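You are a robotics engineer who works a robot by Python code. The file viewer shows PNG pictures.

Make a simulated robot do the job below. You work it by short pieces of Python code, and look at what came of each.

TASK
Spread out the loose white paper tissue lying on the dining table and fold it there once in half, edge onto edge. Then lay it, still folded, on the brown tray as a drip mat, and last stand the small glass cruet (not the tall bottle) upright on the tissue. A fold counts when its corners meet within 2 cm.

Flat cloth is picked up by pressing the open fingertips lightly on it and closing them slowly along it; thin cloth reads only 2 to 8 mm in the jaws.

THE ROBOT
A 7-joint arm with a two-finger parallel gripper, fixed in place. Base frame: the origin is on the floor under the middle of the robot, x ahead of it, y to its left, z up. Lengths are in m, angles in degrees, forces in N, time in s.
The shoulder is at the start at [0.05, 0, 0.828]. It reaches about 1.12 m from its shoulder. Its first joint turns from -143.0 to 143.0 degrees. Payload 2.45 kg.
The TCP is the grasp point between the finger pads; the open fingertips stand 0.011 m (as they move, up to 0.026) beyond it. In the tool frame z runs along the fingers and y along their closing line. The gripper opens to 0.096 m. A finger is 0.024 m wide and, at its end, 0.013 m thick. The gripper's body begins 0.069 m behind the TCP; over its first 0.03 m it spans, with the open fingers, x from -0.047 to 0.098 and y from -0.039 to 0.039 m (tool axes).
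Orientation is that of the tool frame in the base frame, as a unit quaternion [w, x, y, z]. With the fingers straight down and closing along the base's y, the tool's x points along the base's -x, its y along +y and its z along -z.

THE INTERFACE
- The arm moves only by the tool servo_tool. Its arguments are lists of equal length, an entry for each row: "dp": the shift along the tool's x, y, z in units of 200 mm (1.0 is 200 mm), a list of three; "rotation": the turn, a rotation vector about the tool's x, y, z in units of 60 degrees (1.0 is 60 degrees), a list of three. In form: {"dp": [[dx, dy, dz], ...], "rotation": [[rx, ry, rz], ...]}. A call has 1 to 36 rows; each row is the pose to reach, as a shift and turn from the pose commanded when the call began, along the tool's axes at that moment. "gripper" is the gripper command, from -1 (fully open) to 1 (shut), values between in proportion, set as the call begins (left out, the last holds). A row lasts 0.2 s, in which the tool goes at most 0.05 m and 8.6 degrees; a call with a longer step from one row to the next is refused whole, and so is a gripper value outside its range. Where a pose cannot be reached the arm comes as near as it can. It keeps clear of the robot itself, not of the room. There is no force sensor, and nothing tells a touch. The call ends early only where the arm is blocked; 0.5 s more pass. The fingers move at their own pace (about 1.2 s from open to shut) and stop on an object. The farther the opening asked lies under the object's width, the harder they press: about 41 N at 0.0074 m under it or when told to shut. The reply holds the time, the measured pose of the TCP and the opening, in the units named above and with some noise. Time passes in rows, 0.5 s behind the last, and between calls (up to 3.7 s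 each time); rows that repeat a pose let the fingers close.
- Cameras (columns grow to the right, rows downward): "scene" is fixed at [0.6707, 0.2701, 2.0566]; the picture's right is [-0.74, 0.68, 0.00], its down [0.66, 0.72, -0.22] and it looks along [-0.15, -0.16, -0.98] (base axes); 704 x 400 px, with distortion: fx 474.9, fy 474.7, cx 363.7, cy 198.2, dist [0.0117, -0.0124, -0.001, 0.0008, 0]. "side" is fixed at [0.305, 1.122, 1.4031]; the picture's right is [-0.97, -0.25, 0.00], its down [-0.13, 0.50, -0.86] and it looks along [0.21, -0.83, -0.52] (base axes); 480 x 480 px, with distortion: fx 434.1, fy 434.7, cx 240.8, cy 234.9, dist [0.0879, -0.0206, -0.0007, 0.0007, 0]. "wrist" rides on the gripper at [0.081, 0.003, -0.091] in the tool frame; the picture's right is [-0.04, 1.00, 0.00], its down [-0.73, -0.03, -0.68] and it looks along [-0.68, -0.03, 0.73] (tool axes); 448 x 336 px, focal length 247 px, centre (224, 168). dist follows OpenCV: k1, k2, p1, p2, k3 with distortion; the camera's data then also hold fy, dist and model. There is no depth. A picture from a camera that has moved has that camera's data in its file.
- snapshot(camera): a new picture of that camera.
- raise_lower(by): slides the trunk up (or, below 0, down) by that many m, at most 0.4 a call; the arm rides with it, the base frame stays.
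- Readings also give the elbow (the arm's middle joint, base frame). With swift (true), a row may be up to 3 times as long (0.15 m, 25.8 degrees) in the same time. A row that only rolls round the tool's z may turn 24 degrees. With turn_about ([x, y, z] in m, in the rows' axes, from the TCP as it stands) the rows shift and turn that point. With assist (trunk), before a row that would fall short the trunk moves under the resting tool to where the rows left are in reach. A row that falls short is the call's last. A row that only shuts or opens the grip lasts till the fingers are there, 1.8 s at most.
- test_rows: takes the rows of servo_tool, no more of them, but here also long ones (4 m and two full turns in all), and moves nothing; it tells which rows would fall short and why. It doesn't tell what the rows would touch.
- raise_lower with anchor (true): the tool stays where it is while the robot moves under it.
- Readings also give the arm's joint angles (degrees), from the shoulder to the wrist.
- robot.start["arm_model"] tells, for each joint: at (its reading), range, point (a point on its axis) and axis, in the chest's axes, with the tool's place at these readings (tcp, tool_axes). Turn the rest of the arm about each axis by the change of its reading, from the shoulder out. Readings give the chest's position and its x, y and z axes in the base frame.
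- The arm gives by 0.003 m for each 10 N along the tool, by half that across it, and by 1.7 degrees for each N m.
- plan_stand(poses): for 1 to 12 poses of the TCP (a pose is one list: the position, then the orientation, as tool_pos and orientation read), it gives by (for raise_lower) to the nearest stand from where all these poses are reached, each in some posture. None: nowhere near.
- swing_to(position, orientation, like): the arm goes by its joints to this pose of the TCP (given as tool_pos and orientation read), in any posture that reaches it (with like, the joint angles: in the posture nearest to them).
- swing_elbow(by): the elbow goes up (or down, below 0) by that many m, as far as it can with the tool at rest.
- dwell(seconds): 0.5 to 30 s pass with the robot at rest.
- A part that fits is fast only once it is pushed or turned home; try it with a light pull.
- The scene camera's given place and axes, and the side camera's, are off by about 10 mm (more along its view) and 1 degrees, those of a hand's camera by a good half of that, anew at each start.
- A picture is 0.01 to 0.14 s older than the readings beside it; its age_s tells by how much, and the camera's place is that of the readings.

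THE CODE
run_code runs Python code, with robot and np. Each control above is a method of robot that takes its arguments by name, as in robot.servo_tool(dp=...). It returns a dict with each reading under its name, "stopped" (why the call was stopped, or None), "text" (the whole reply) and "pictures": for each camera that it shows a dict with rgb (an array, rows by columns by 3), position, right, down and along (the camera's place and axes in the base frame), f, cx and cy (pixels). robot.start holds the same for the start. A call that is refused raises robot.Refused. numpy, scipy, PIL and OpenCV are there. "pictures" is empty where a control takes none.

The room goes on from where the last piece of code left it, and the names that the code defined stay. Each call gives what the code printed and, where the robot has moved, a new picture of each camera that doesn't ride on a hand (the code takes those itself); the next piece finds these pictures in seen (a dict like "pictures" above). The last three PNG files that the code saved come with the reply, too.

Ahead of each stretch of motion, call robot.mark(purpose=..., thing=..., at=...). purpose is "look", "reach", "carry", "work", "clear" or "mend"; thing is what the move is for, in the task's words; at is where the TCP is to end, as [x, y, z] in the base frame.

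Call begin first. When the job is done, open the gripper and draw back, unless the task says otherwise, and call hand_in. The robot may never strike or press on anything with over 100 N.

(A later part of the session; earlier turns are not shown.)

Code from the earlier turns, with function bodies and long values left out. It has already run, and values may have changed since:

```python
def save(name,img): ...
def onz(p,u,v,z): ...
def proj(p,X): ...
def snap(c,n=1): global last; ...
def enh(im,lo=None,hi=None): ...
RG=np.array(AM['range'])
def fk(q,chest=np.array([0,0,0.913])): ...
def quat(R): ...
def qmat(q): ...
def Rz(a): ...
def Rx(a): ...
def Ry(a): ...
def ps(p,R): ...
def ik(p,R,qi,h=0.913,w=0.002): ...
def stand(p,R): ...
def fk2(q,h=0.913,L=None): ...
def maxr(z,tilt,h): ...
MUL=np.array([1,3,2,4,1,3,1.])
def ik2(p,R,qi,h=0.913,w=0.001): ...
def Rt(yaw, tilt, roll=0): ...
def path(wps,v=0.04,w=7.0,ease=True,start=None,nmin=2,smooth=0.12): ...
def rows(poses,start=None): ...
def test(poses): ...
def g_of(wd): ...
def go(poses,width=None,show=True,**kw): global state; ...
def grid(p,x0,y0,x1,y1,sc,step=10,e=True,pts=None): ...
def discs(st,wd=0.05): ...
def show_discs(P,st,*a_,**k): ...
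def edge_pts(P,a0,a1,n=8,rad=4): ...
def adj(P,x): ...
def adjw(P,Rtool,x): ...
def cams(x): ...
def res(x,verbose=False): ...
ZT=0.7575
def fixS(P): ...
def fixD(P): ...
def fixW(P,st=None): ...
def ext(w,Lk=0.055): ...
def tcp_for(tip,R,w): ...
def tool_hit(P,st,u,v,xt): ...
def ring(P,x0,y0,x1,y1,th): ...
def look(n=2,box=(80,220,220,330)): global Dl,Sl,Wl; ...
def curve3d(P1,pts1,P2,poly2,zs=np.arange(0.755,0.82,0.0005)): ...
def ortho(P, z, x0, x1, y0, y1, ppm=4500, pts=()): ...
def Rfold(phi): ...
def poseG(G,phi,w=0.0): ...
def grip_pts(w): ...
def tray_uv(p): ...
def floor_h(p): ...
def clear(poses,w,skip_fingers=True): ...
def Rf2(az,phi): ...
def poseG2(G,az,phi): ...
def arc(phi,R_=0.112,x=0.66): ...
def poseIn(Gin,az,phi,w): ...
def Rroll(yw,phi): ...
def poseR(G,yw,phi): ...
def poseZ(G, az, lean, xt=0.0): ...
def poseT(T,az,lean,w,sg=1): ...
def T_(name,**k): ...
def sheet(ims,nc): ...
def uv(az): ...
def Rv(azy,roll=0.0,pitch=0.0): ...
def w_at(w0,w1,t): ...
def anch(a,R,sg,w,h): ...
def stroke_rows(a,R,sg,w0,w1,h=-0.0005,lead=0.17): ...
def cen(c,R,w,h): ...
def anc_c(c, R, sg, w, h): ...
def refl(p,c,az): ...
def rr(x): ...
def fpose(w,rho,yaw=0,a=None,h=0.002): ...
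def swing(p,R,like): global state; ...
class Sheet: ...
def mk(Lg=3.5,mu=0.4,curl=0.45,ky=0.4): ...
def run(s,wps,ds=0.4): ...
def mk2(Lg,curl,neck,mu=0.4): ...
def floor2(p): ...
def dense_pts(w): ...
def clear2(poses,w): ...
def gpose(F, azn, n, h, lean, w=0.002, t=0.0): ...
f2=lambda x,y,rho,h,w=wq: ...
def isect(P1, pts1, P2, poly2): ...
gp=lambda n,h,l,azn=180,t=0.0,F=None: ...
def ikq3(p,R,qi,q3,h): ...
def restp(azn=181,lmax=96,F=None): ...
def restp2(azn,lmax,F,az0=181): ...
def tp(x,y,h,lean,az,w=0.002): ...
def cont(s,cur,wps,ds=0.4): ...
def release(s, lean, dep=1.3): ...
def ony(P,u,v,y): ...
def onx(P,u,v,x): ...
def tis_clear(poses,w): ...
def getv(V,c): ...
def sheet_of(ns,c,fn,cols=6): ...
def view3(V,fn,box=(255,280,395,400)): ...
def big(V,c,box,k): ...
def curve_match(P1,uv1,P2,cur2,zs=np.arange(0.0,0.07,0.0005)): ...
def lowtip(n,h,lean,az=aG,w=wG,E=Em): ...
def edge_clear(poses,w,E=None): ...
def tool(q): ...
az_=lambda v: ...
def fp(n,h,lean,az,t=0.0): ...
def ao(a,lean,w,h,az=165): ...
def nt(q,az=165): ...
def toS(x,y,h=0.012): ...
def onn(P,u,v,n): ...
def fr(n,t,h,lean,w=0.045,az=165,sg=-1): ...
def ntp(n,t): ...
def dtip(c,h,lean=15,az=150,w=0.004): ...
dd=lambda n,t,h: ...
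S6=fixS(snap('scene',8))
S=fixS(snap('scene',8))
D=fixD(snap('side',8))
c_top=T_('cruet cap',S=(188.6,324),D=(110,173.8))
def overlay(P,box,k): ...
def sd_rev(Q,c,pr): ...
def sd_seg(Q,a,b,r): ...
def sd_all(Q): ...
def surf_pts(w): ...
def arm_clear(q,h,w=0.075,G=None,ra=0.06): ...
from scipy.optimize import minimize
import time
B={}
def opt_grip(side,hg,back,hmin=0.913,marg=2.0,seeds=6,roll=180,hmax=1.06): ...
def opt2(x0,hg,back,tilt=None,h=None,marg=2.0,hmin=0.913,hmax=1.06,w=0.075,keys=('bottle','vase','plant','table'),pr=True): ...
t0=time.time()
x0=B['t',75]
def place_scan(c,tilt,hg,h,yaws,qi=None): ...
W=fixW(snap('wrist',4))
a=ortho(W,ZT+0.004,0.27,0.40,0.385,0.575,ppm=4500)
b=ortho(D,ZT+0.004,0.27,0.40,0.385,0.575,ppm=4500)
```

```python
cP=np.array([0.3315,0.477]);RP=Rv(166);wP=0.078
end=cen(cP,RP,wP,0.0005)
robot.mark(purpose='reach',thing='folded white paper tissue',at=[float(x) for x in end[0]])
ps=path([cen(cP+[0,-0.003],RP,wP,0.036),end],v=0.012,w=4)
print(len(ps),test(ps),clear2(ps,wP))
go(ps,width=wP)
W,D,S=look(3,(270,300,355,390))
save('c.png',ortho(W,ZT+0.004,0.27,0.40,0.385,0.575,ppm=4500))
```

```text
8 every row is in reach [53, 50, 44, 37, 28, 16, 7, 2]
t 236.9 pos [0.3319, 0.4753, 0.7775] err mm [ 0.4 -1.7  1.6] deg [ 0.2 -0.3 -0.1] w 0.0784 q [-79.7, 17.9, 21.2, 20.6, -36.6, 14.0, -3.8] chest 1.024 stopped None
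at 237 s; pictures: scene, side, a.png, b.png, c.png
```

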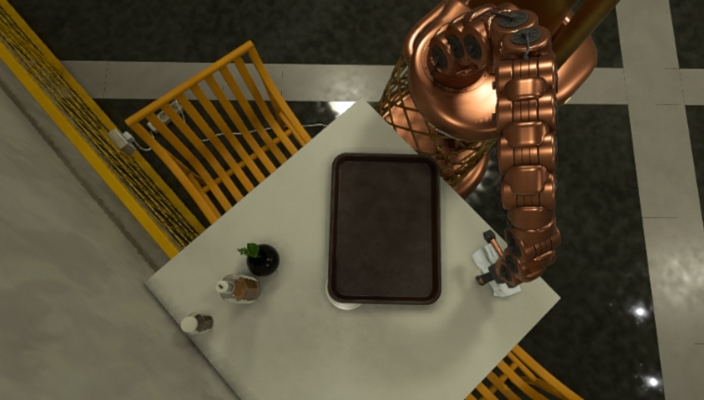

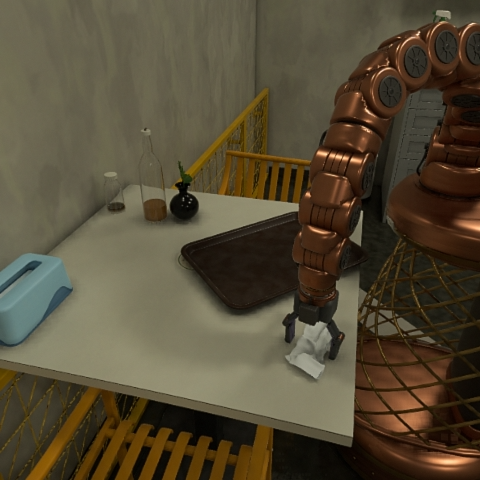

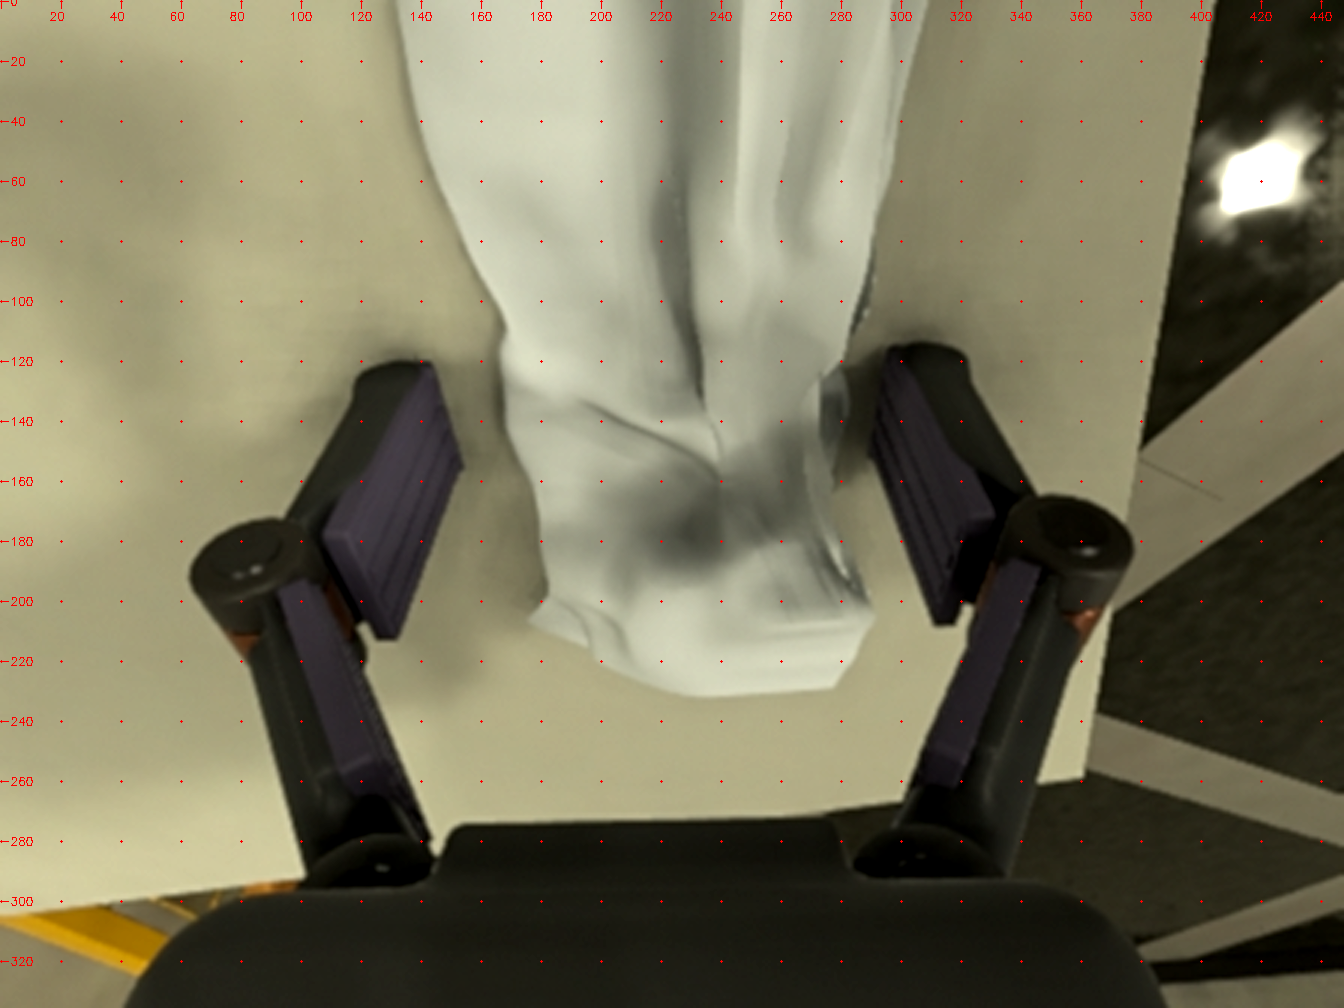

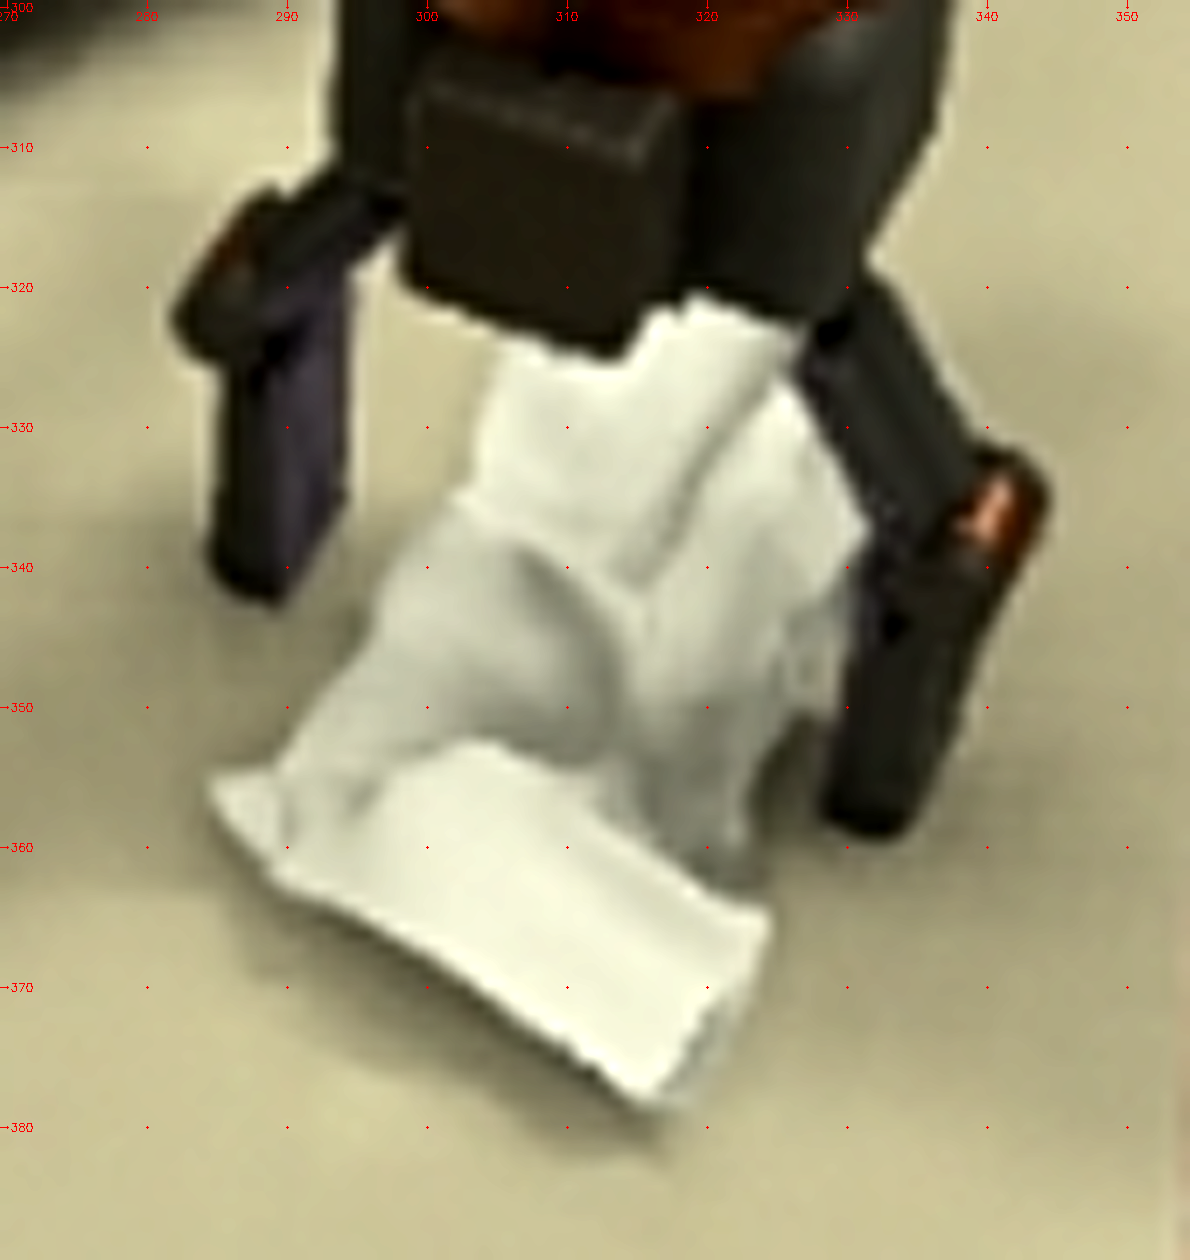

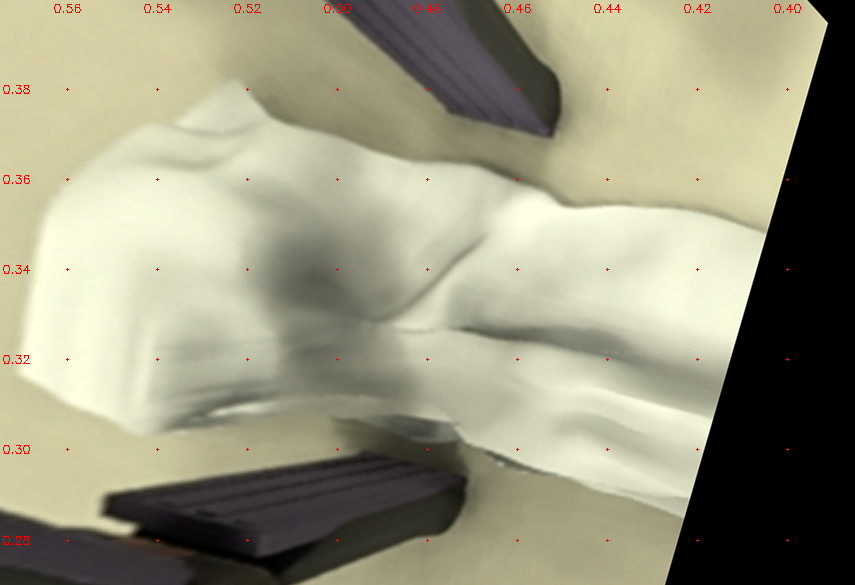

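```python
w1=0.046
ps=[]
for k in range(1,4):
    w=w_at(wP,w1,0.2*k+0.17);ps.append(cen(cP,RP,w,-0.0003));print(round(w,4))
    if abs(w-w1)<1e-6:break
go(ps,width=w1)
W,D,S=look(3,(270,300,355,390))
```

```text
0.0487
0.046
t 238.2 pos [0.3333, 0.4755, 0.7855] err mm [ 1.8 -1.5  3.8] deg [ 0.2 -0.1 -0.1] w 0.0463 q [-79.6, 17.6, 21.2, 20.6, -36.5, 14.3, -3.9] chest 1.0239 stopped None
at 239 s; pictures: scene, side, a.png, b.png
```

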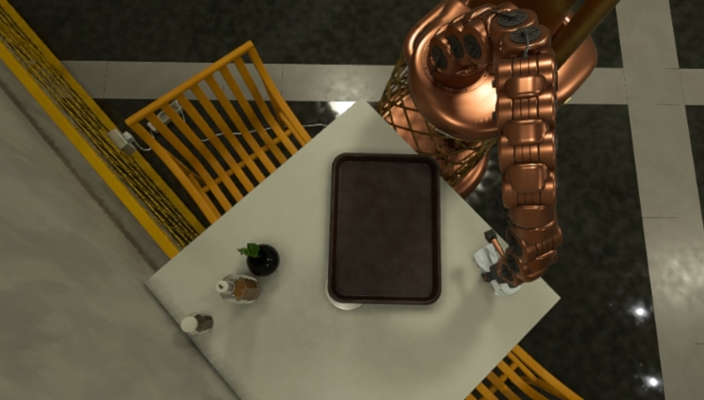

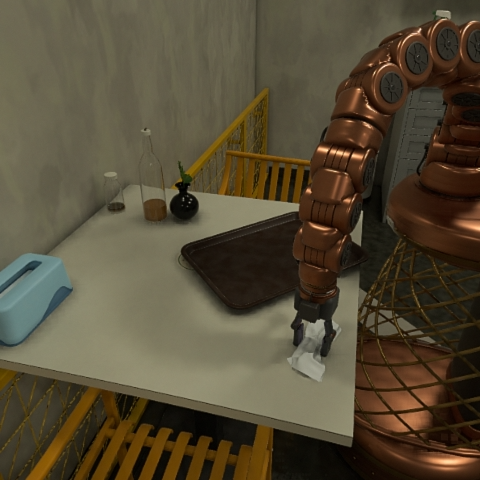

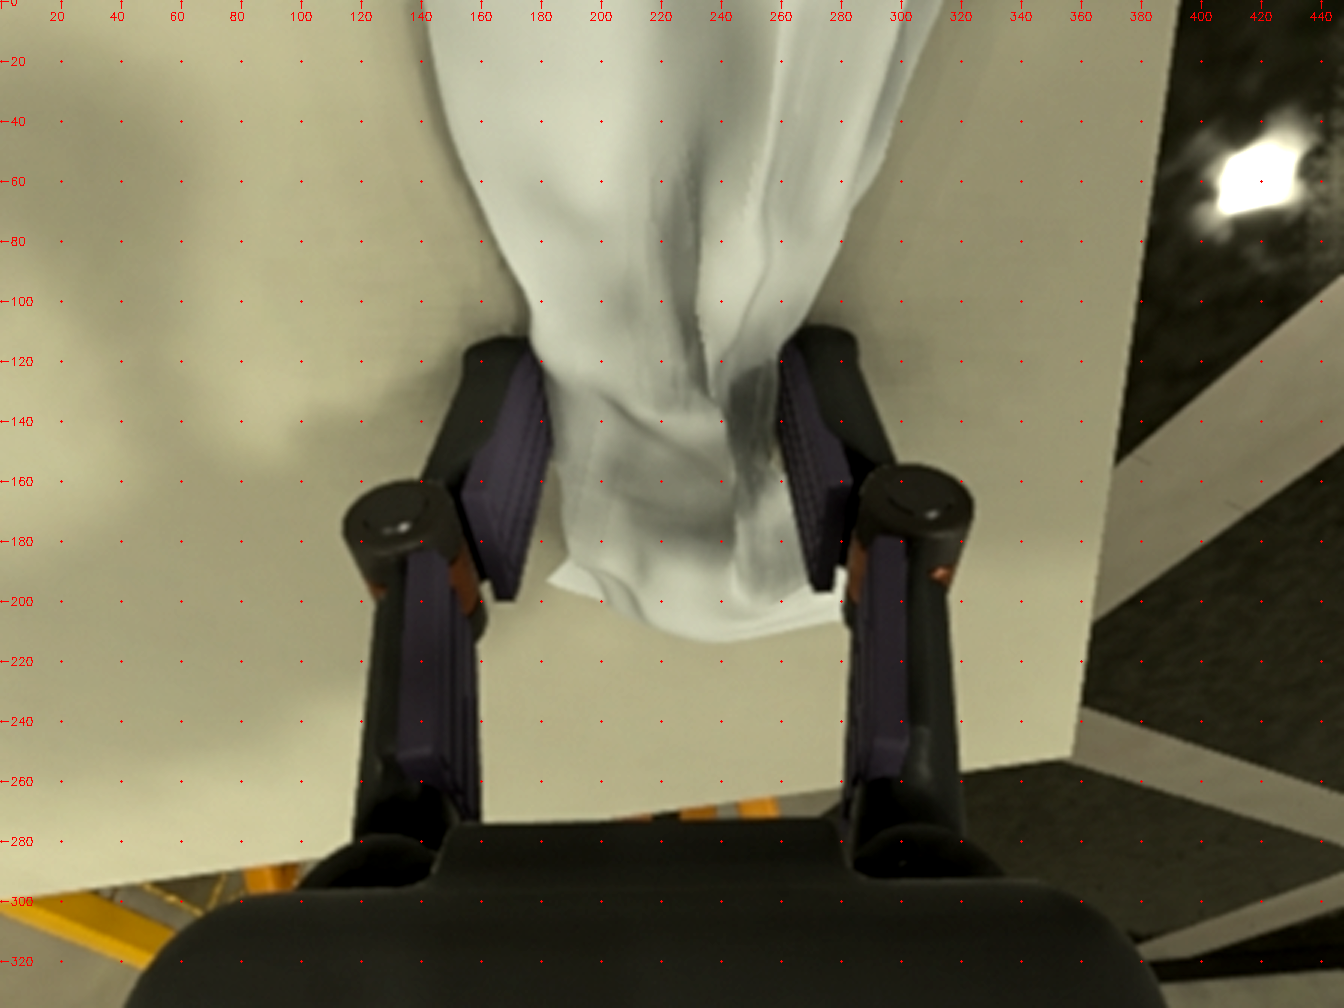

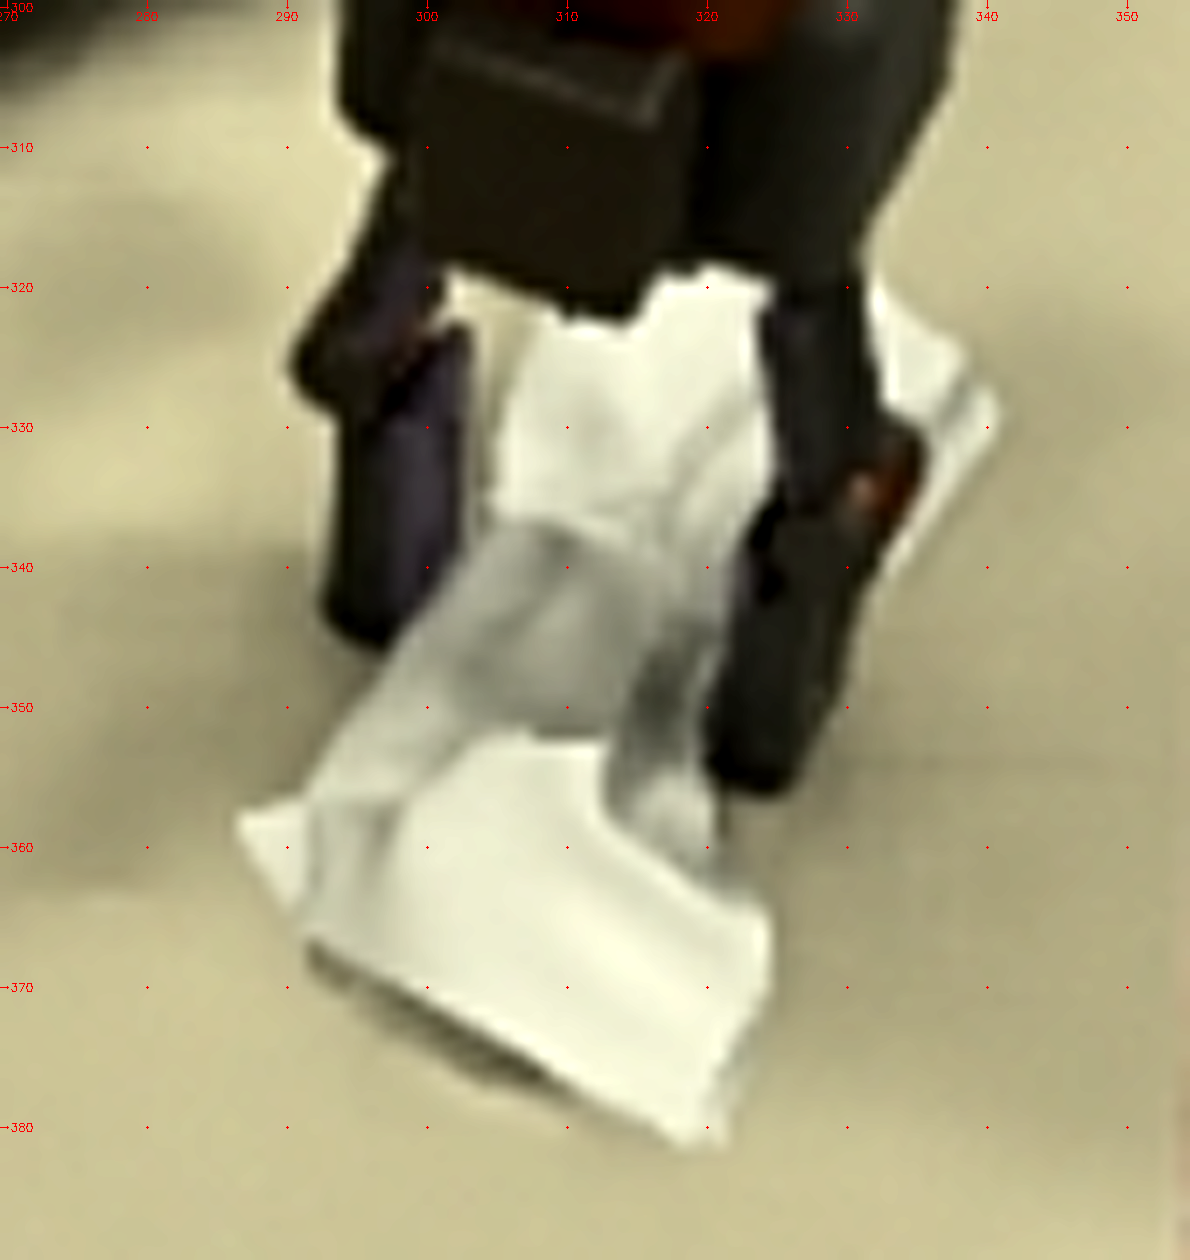

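```python
W0,D0=W,D
tgtT=np.array([0.485,0.205])
robot.mark(purpose='carry',thing='folded white paper tissue',at=[0.485,0.205,0.791])
ps=path([cen(cP,RP,w1,0.02)],v=0.006)
print(len(ps));go(ps)
W,D,S=look(3,(270,290,355,390))
```

```text
6
t 240.1 pos [0.3335, 0.4751, 0.8023] err mm [ 2.  -1.9  0.3] deg [ 0.2 -0.1 -0.1] w 0.0437 q [-78.9, 16.9, 20.7, 20.8, -36.5, 14.9, -3.5] chest 1.0238 stopped None
at 240 s; pictures: scene, side, a.png, b.png
```

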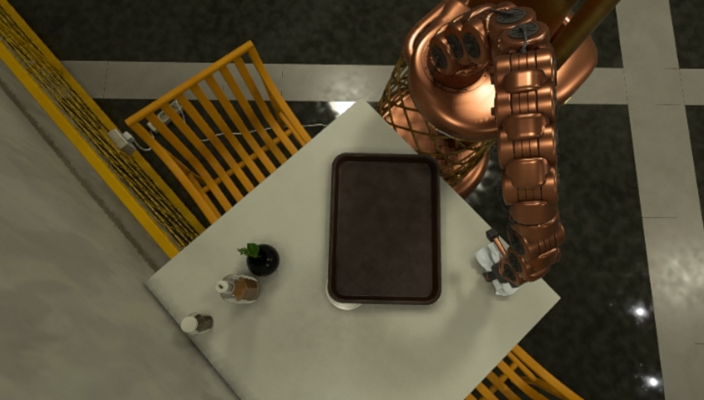

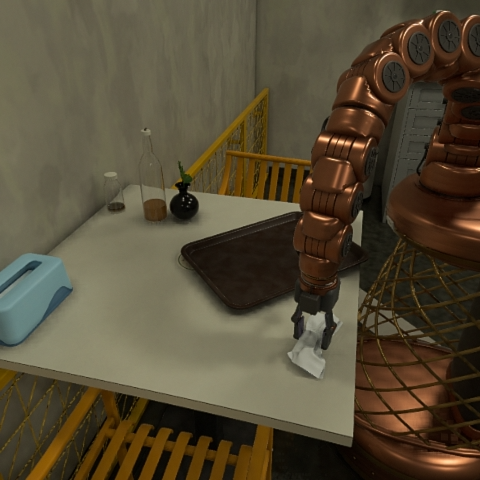

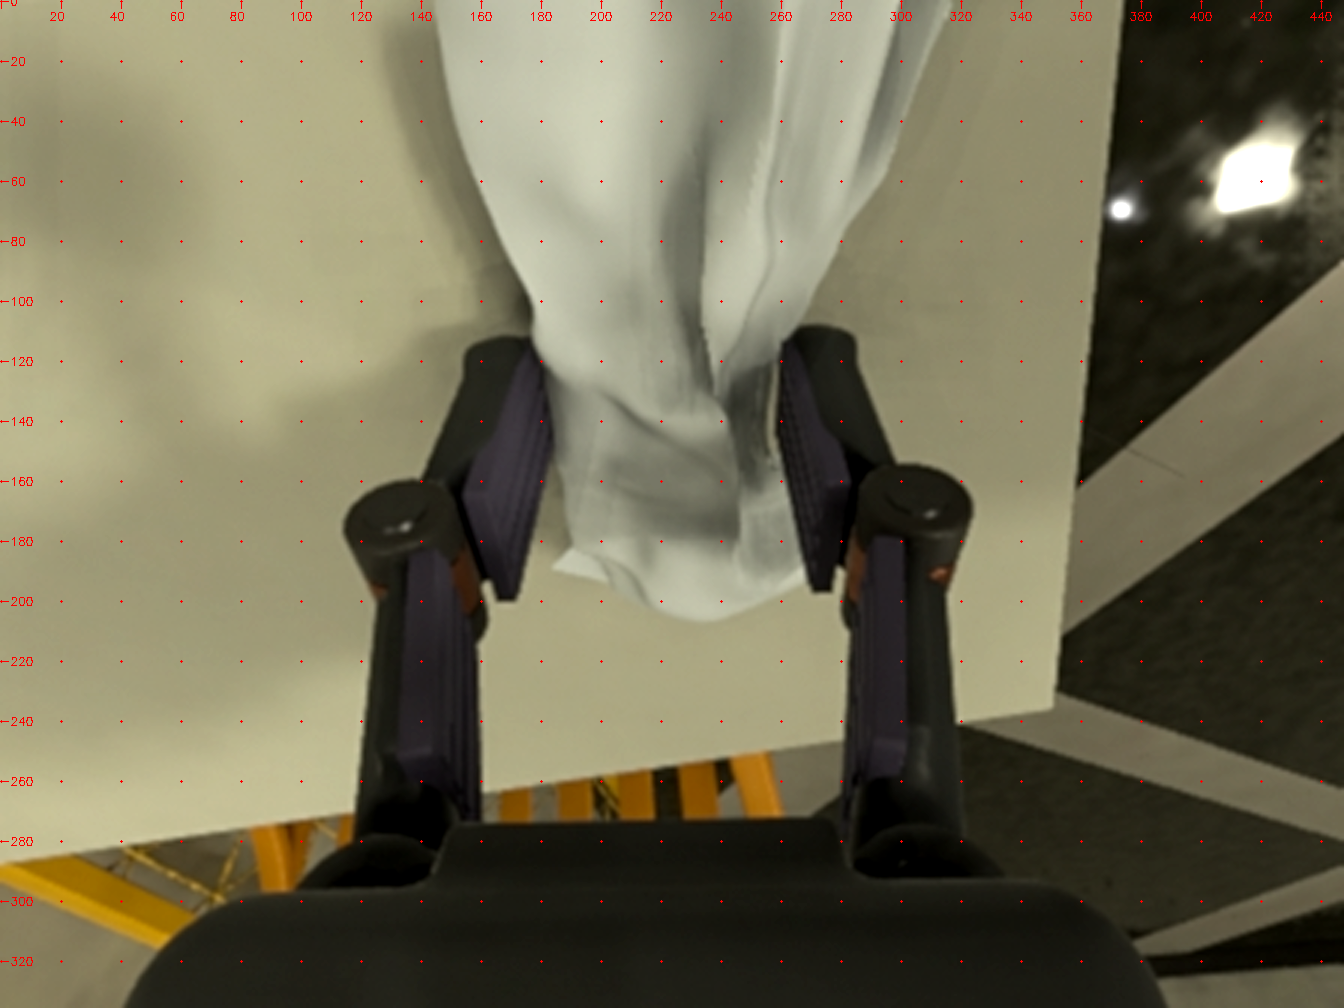

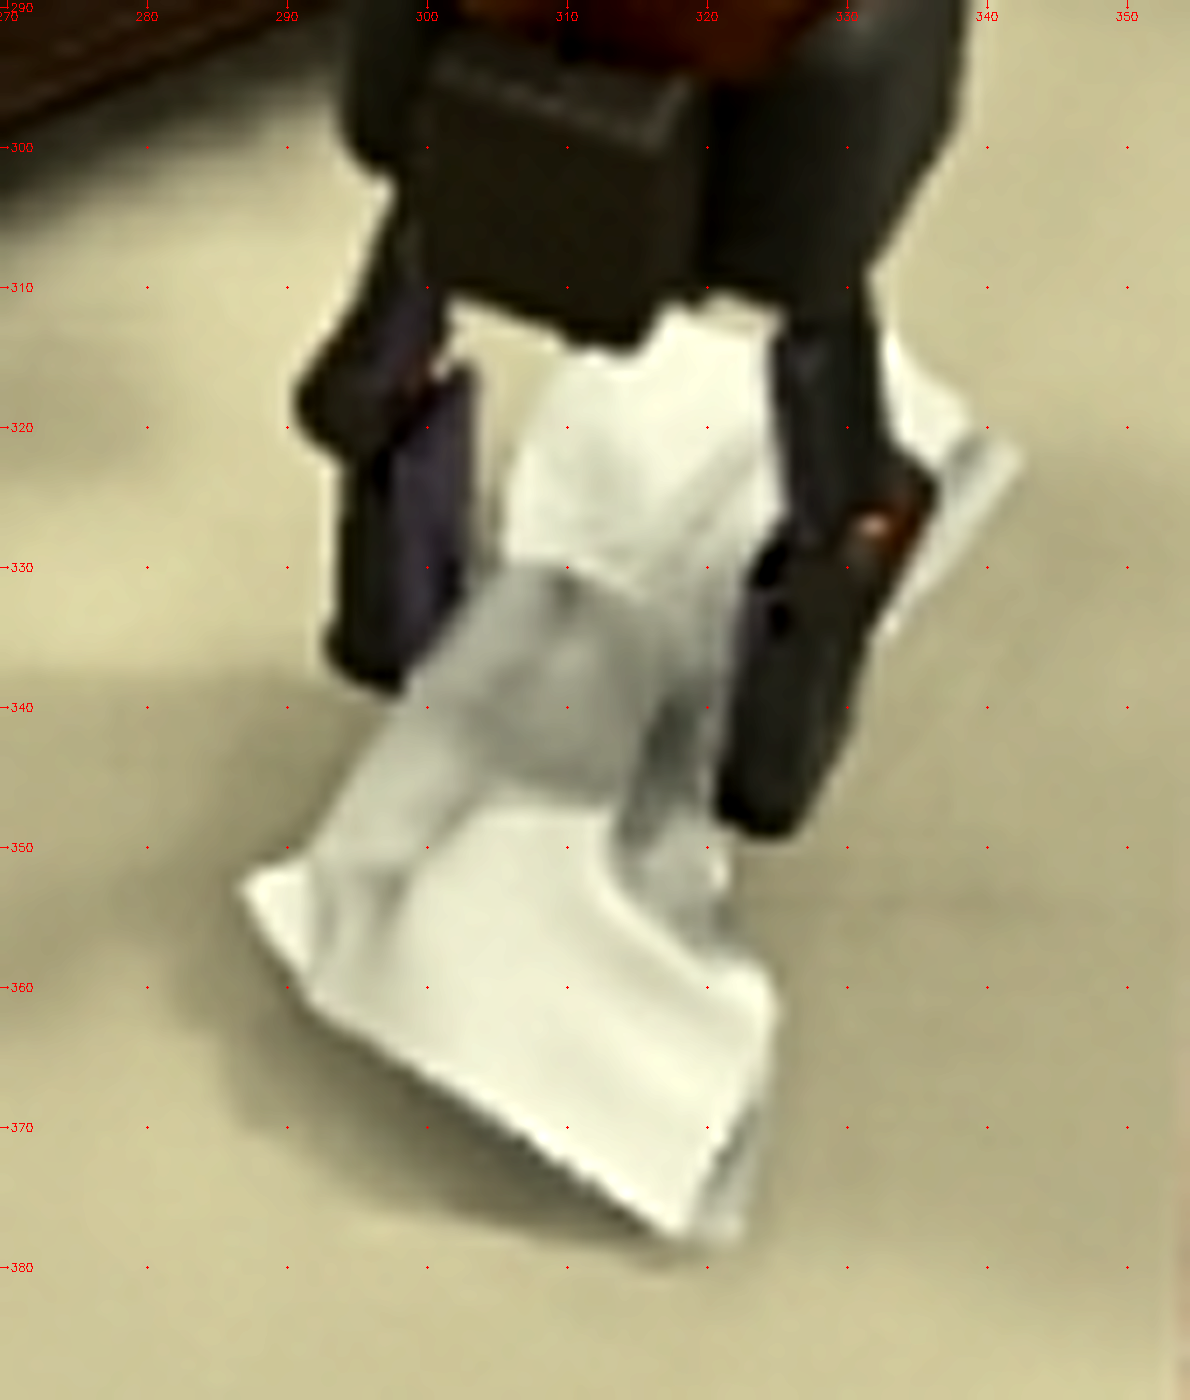

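```python
RT=Rv(137)
d=tgtT-cP
wps=[cen(cP+0.06*d,Rv(165),w1,0.048),cen(cP+0.25*d,Rv(159),w1,0.062),cen(cP+0.7*d,Rv(146),w1,0.058),cen(cP+0.95*d,Rv(138.5),w1,0.04),cen(tgtT,RT,w1,0.022)]
ps=path(wps,v=0.022,w=4)
print(len(ps),test(ps),clear2(ps,w1))
```

```text
18 every row is in reach [30, 43, 53, 60, 64, 64, 40, 40, 39, 39, 38, 37, 52, 48, 42, 35, 24, 17]
at 240 s; pictures: scene, side
```

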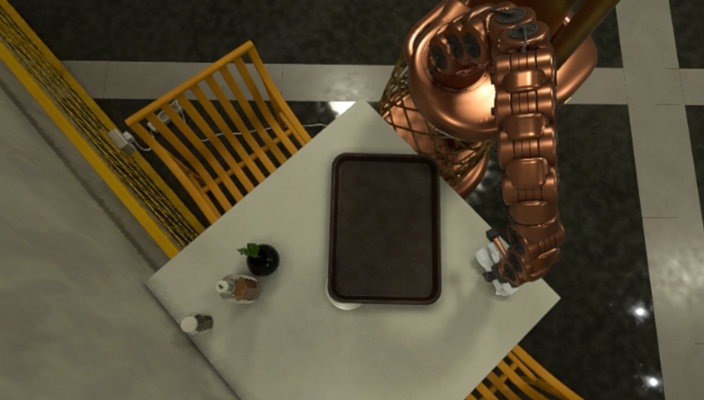

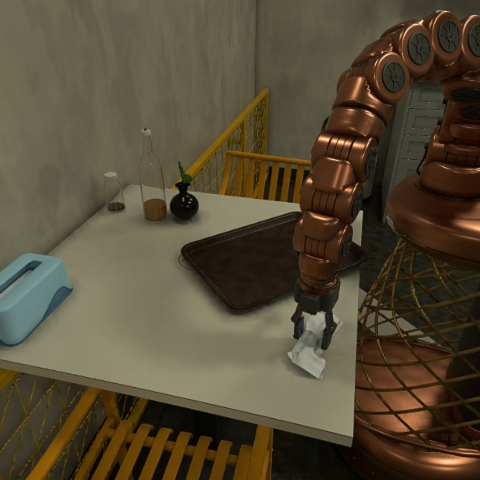

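```python
go(ps)
W,D,S=look(3,(215,205,310,300))
```

```text
t 244.0 pos [0.4864, 0.2035, 0.8047] err mm [ 1.4 -1.5  0.7] deg [ 0.1 -0.3  0.2] w 0.0456 q [-38.2, 14.0, 20.5, 26.5, -54.5, 12.2, 9.0] chest 1.0238 stopped None
at 244 s; pictures: scene, side, a.png, b.png
```

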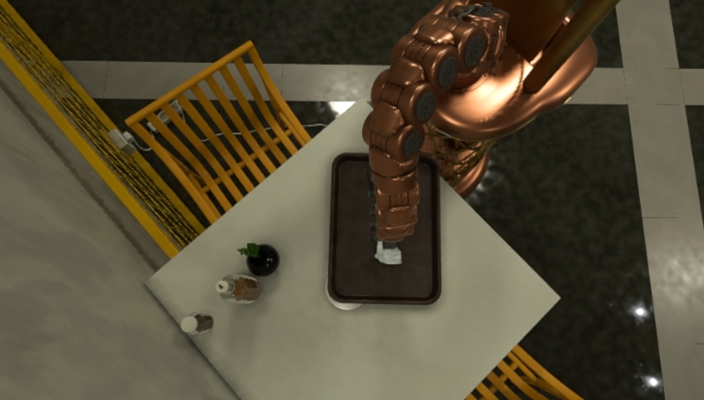

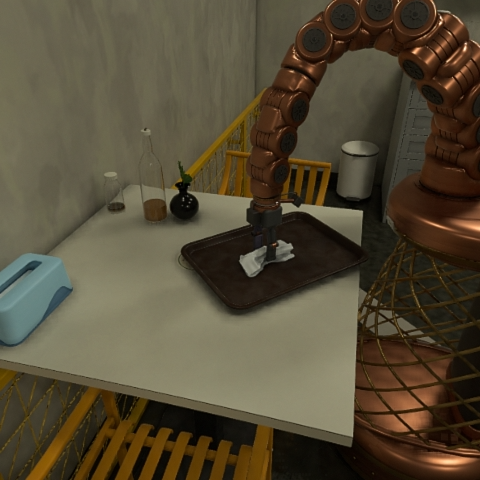

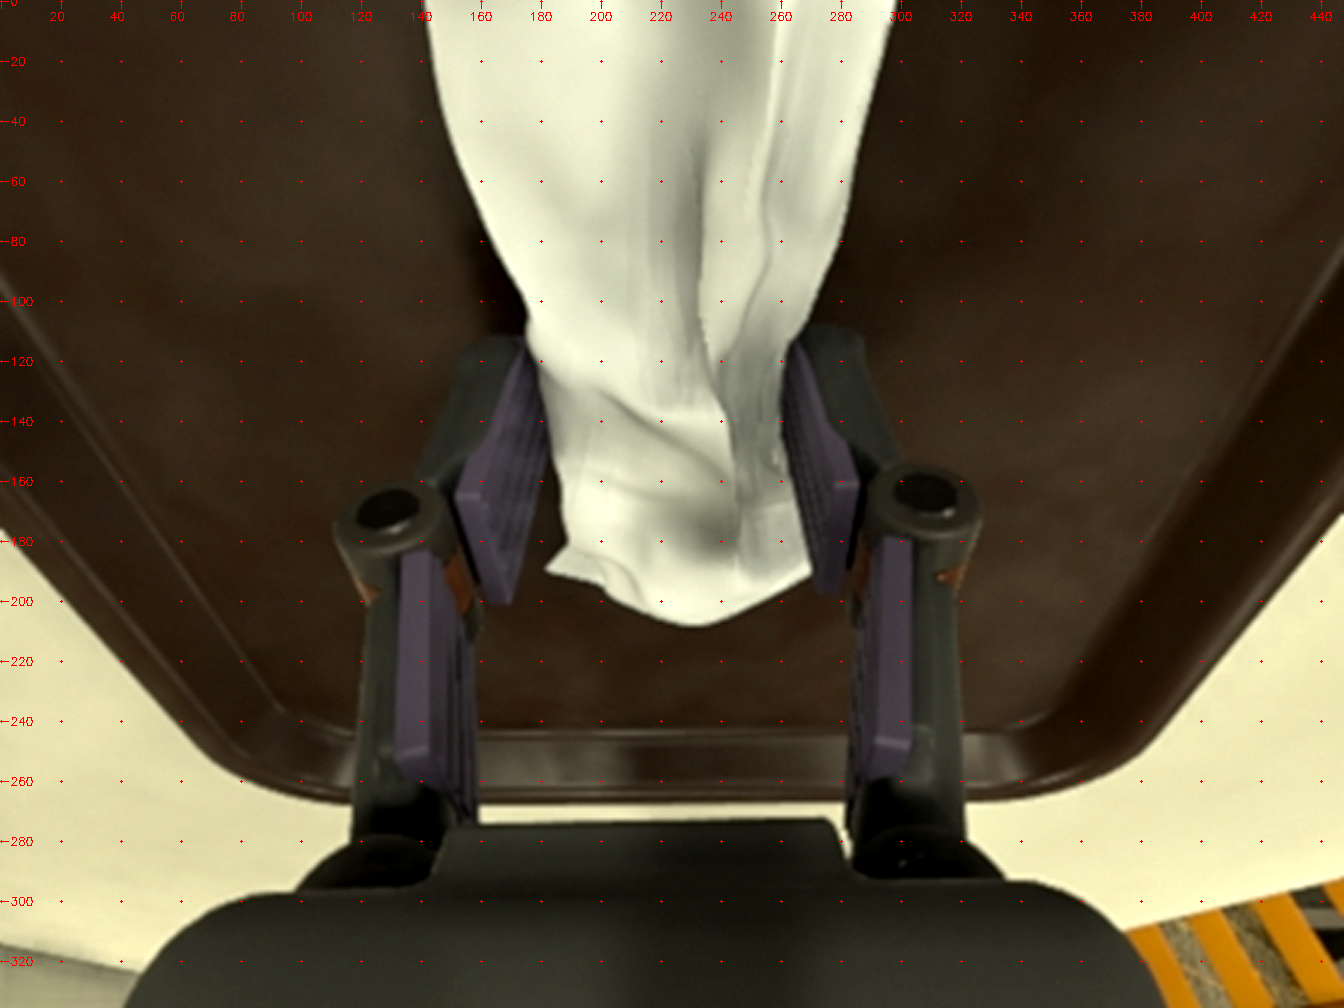

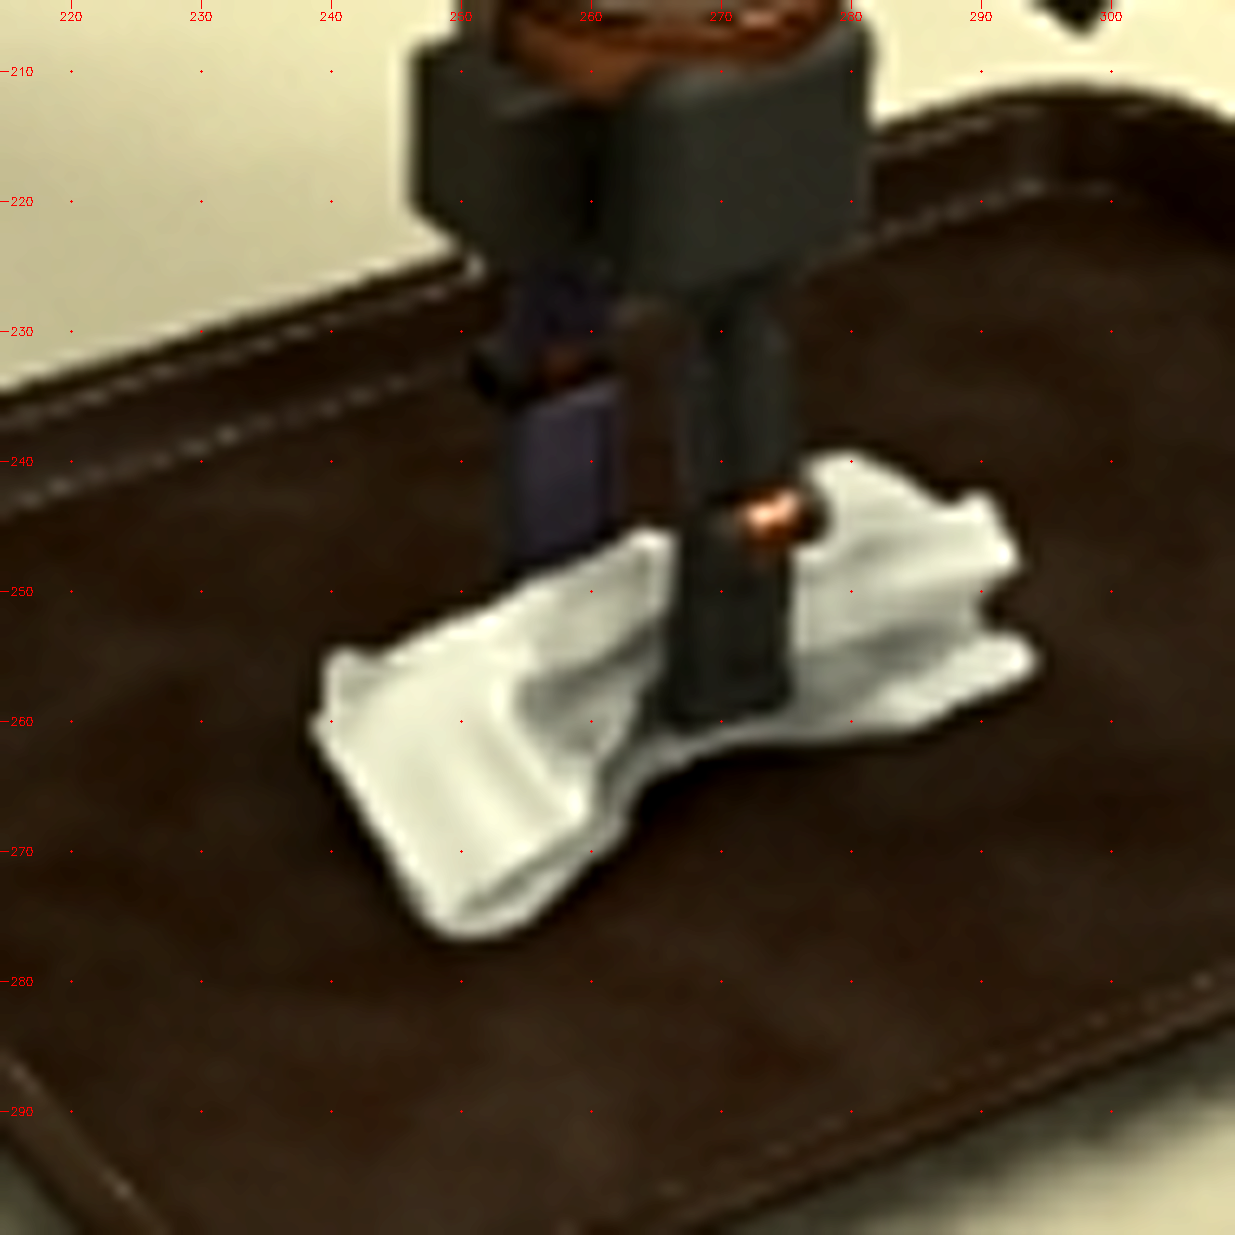

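```python
Sx=S6 if 'S6' in globals() else S
for z in (0.757,0.760,0.763,0.766,0.769):
    out=[]
    for nm,P,pts in [('Wl',W,[(0,91),(50,167),(92,234)]),('Dl',D,[(215,243),(245,233.8),(285,221.2)]),('Sl',Sx,[(338.3,180),(337,230),(336,280)]),('Wr',W,[(447,86),(400,162),(355,232)]),('Sr',Sx,[(430.3,180),(431.2,230),(432,280)])]:
        Q=np.array([onz(P,u,v,z) for u,v in pts]);u,v=tray_uv(Q);out.append((nm,(v*1000).round(1).tolist()))
    for nm,P,pts in [('Wf',W,[(170,243),(260,243.5)]),('Sf',Sx,[(360,295.5),(400,296)])]:
        Q=np.array([onz(P,u,v,z) for u,v in pts]);u,v=tray_uv(Q);out.append((nm,(u*1000).round(1).tolist()))
    print(z,out)
```

```text
0.757 [('Wl', [-139.0, -140.8, -145.8]), ('Dl', [-147.0, -144.8, -143.3]), ('Sl', [-132.9, -133.5, -133.4]), ('Wr', [133.4, 133.4, 131.5]), ('Sr', [130.8, 130.1, 129.1]), ('Wf', [195.7, 199.6]), ('Sf', [187.6, 187.9])]
0.76 [('Wl', [-136.1, -137.9, -142.8]), ('Dl', [-142.7, -140.5, -139.0]), ('Sl', [-132.8, -133.4, -133.2]), ('Wr', [130.6, 130.6, 128.8]), ('Sr', [130.3, 129.6, 128.7]), ('Wf', [190.5, 194.3]), ('Sf', [187.7, 188.0])]
0.763 [('Wl', [-133.2, -134.9, -139.7]), ('Dl', [-138.5, -136.3, -134.8]), ('Sl', [-132.6, -133.3, -133.1]), ('Wr', [127.8, 127.8, 126.0]), ('Sr', [129.8, 129.1, 128.2]), ('Wf', [185.3, 189.0]), ('Sf', [187.8, 188.0])]
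0.766 [('Wl', [-130.2, -131.9, -136.6]), ('Dl', [-134.2, -132.0, -130.5]), ('Sl', [-132.5, -133.2, -133.0]), ('Wr', [125.0, 125.0, 123.3]), ('Sr', [129.3, 128.7, 127.7]), ('Wf', [180.2, 183.8]), ('Sf', [187.8, 188.1])]
0.769 [('Wl', [-127.3, -129.0, -133.6]), ('Dl', [-129.9, -127.8, -126.3]), ('Sl', [-132.4, -133.0, -132.9]), ('Wr', [122.2, 122.2, 120.5]), ('Sr', [128.9, 128.2, 127.2]), ('Wf', [175.0, 178.5]), ('Sf', [187.9, 188.2])]
at 244 s; pictures: none, as the robot has not moved
```

```python
ZF=0.763
ps=path([cen(tgtT,RT,w1,0.0105)],v=0.006)
print(len(ps));go(ps)
W,D,S=look(3,(215,205,310,300))
```

```text
4
t 245.1 pos [0.4836, 0.2038, 0.793] err mm [-1.4 -1.2  0.5] deg [ 0.1 -0.5  0.2] w 0.0456 q [-37.8, 14.5, 19.9, 26.7, -54.6, 11.5, 9.7] chest 1.0238 stopped None
at 245 s; pictures: scene, side, a.png, b.png
```

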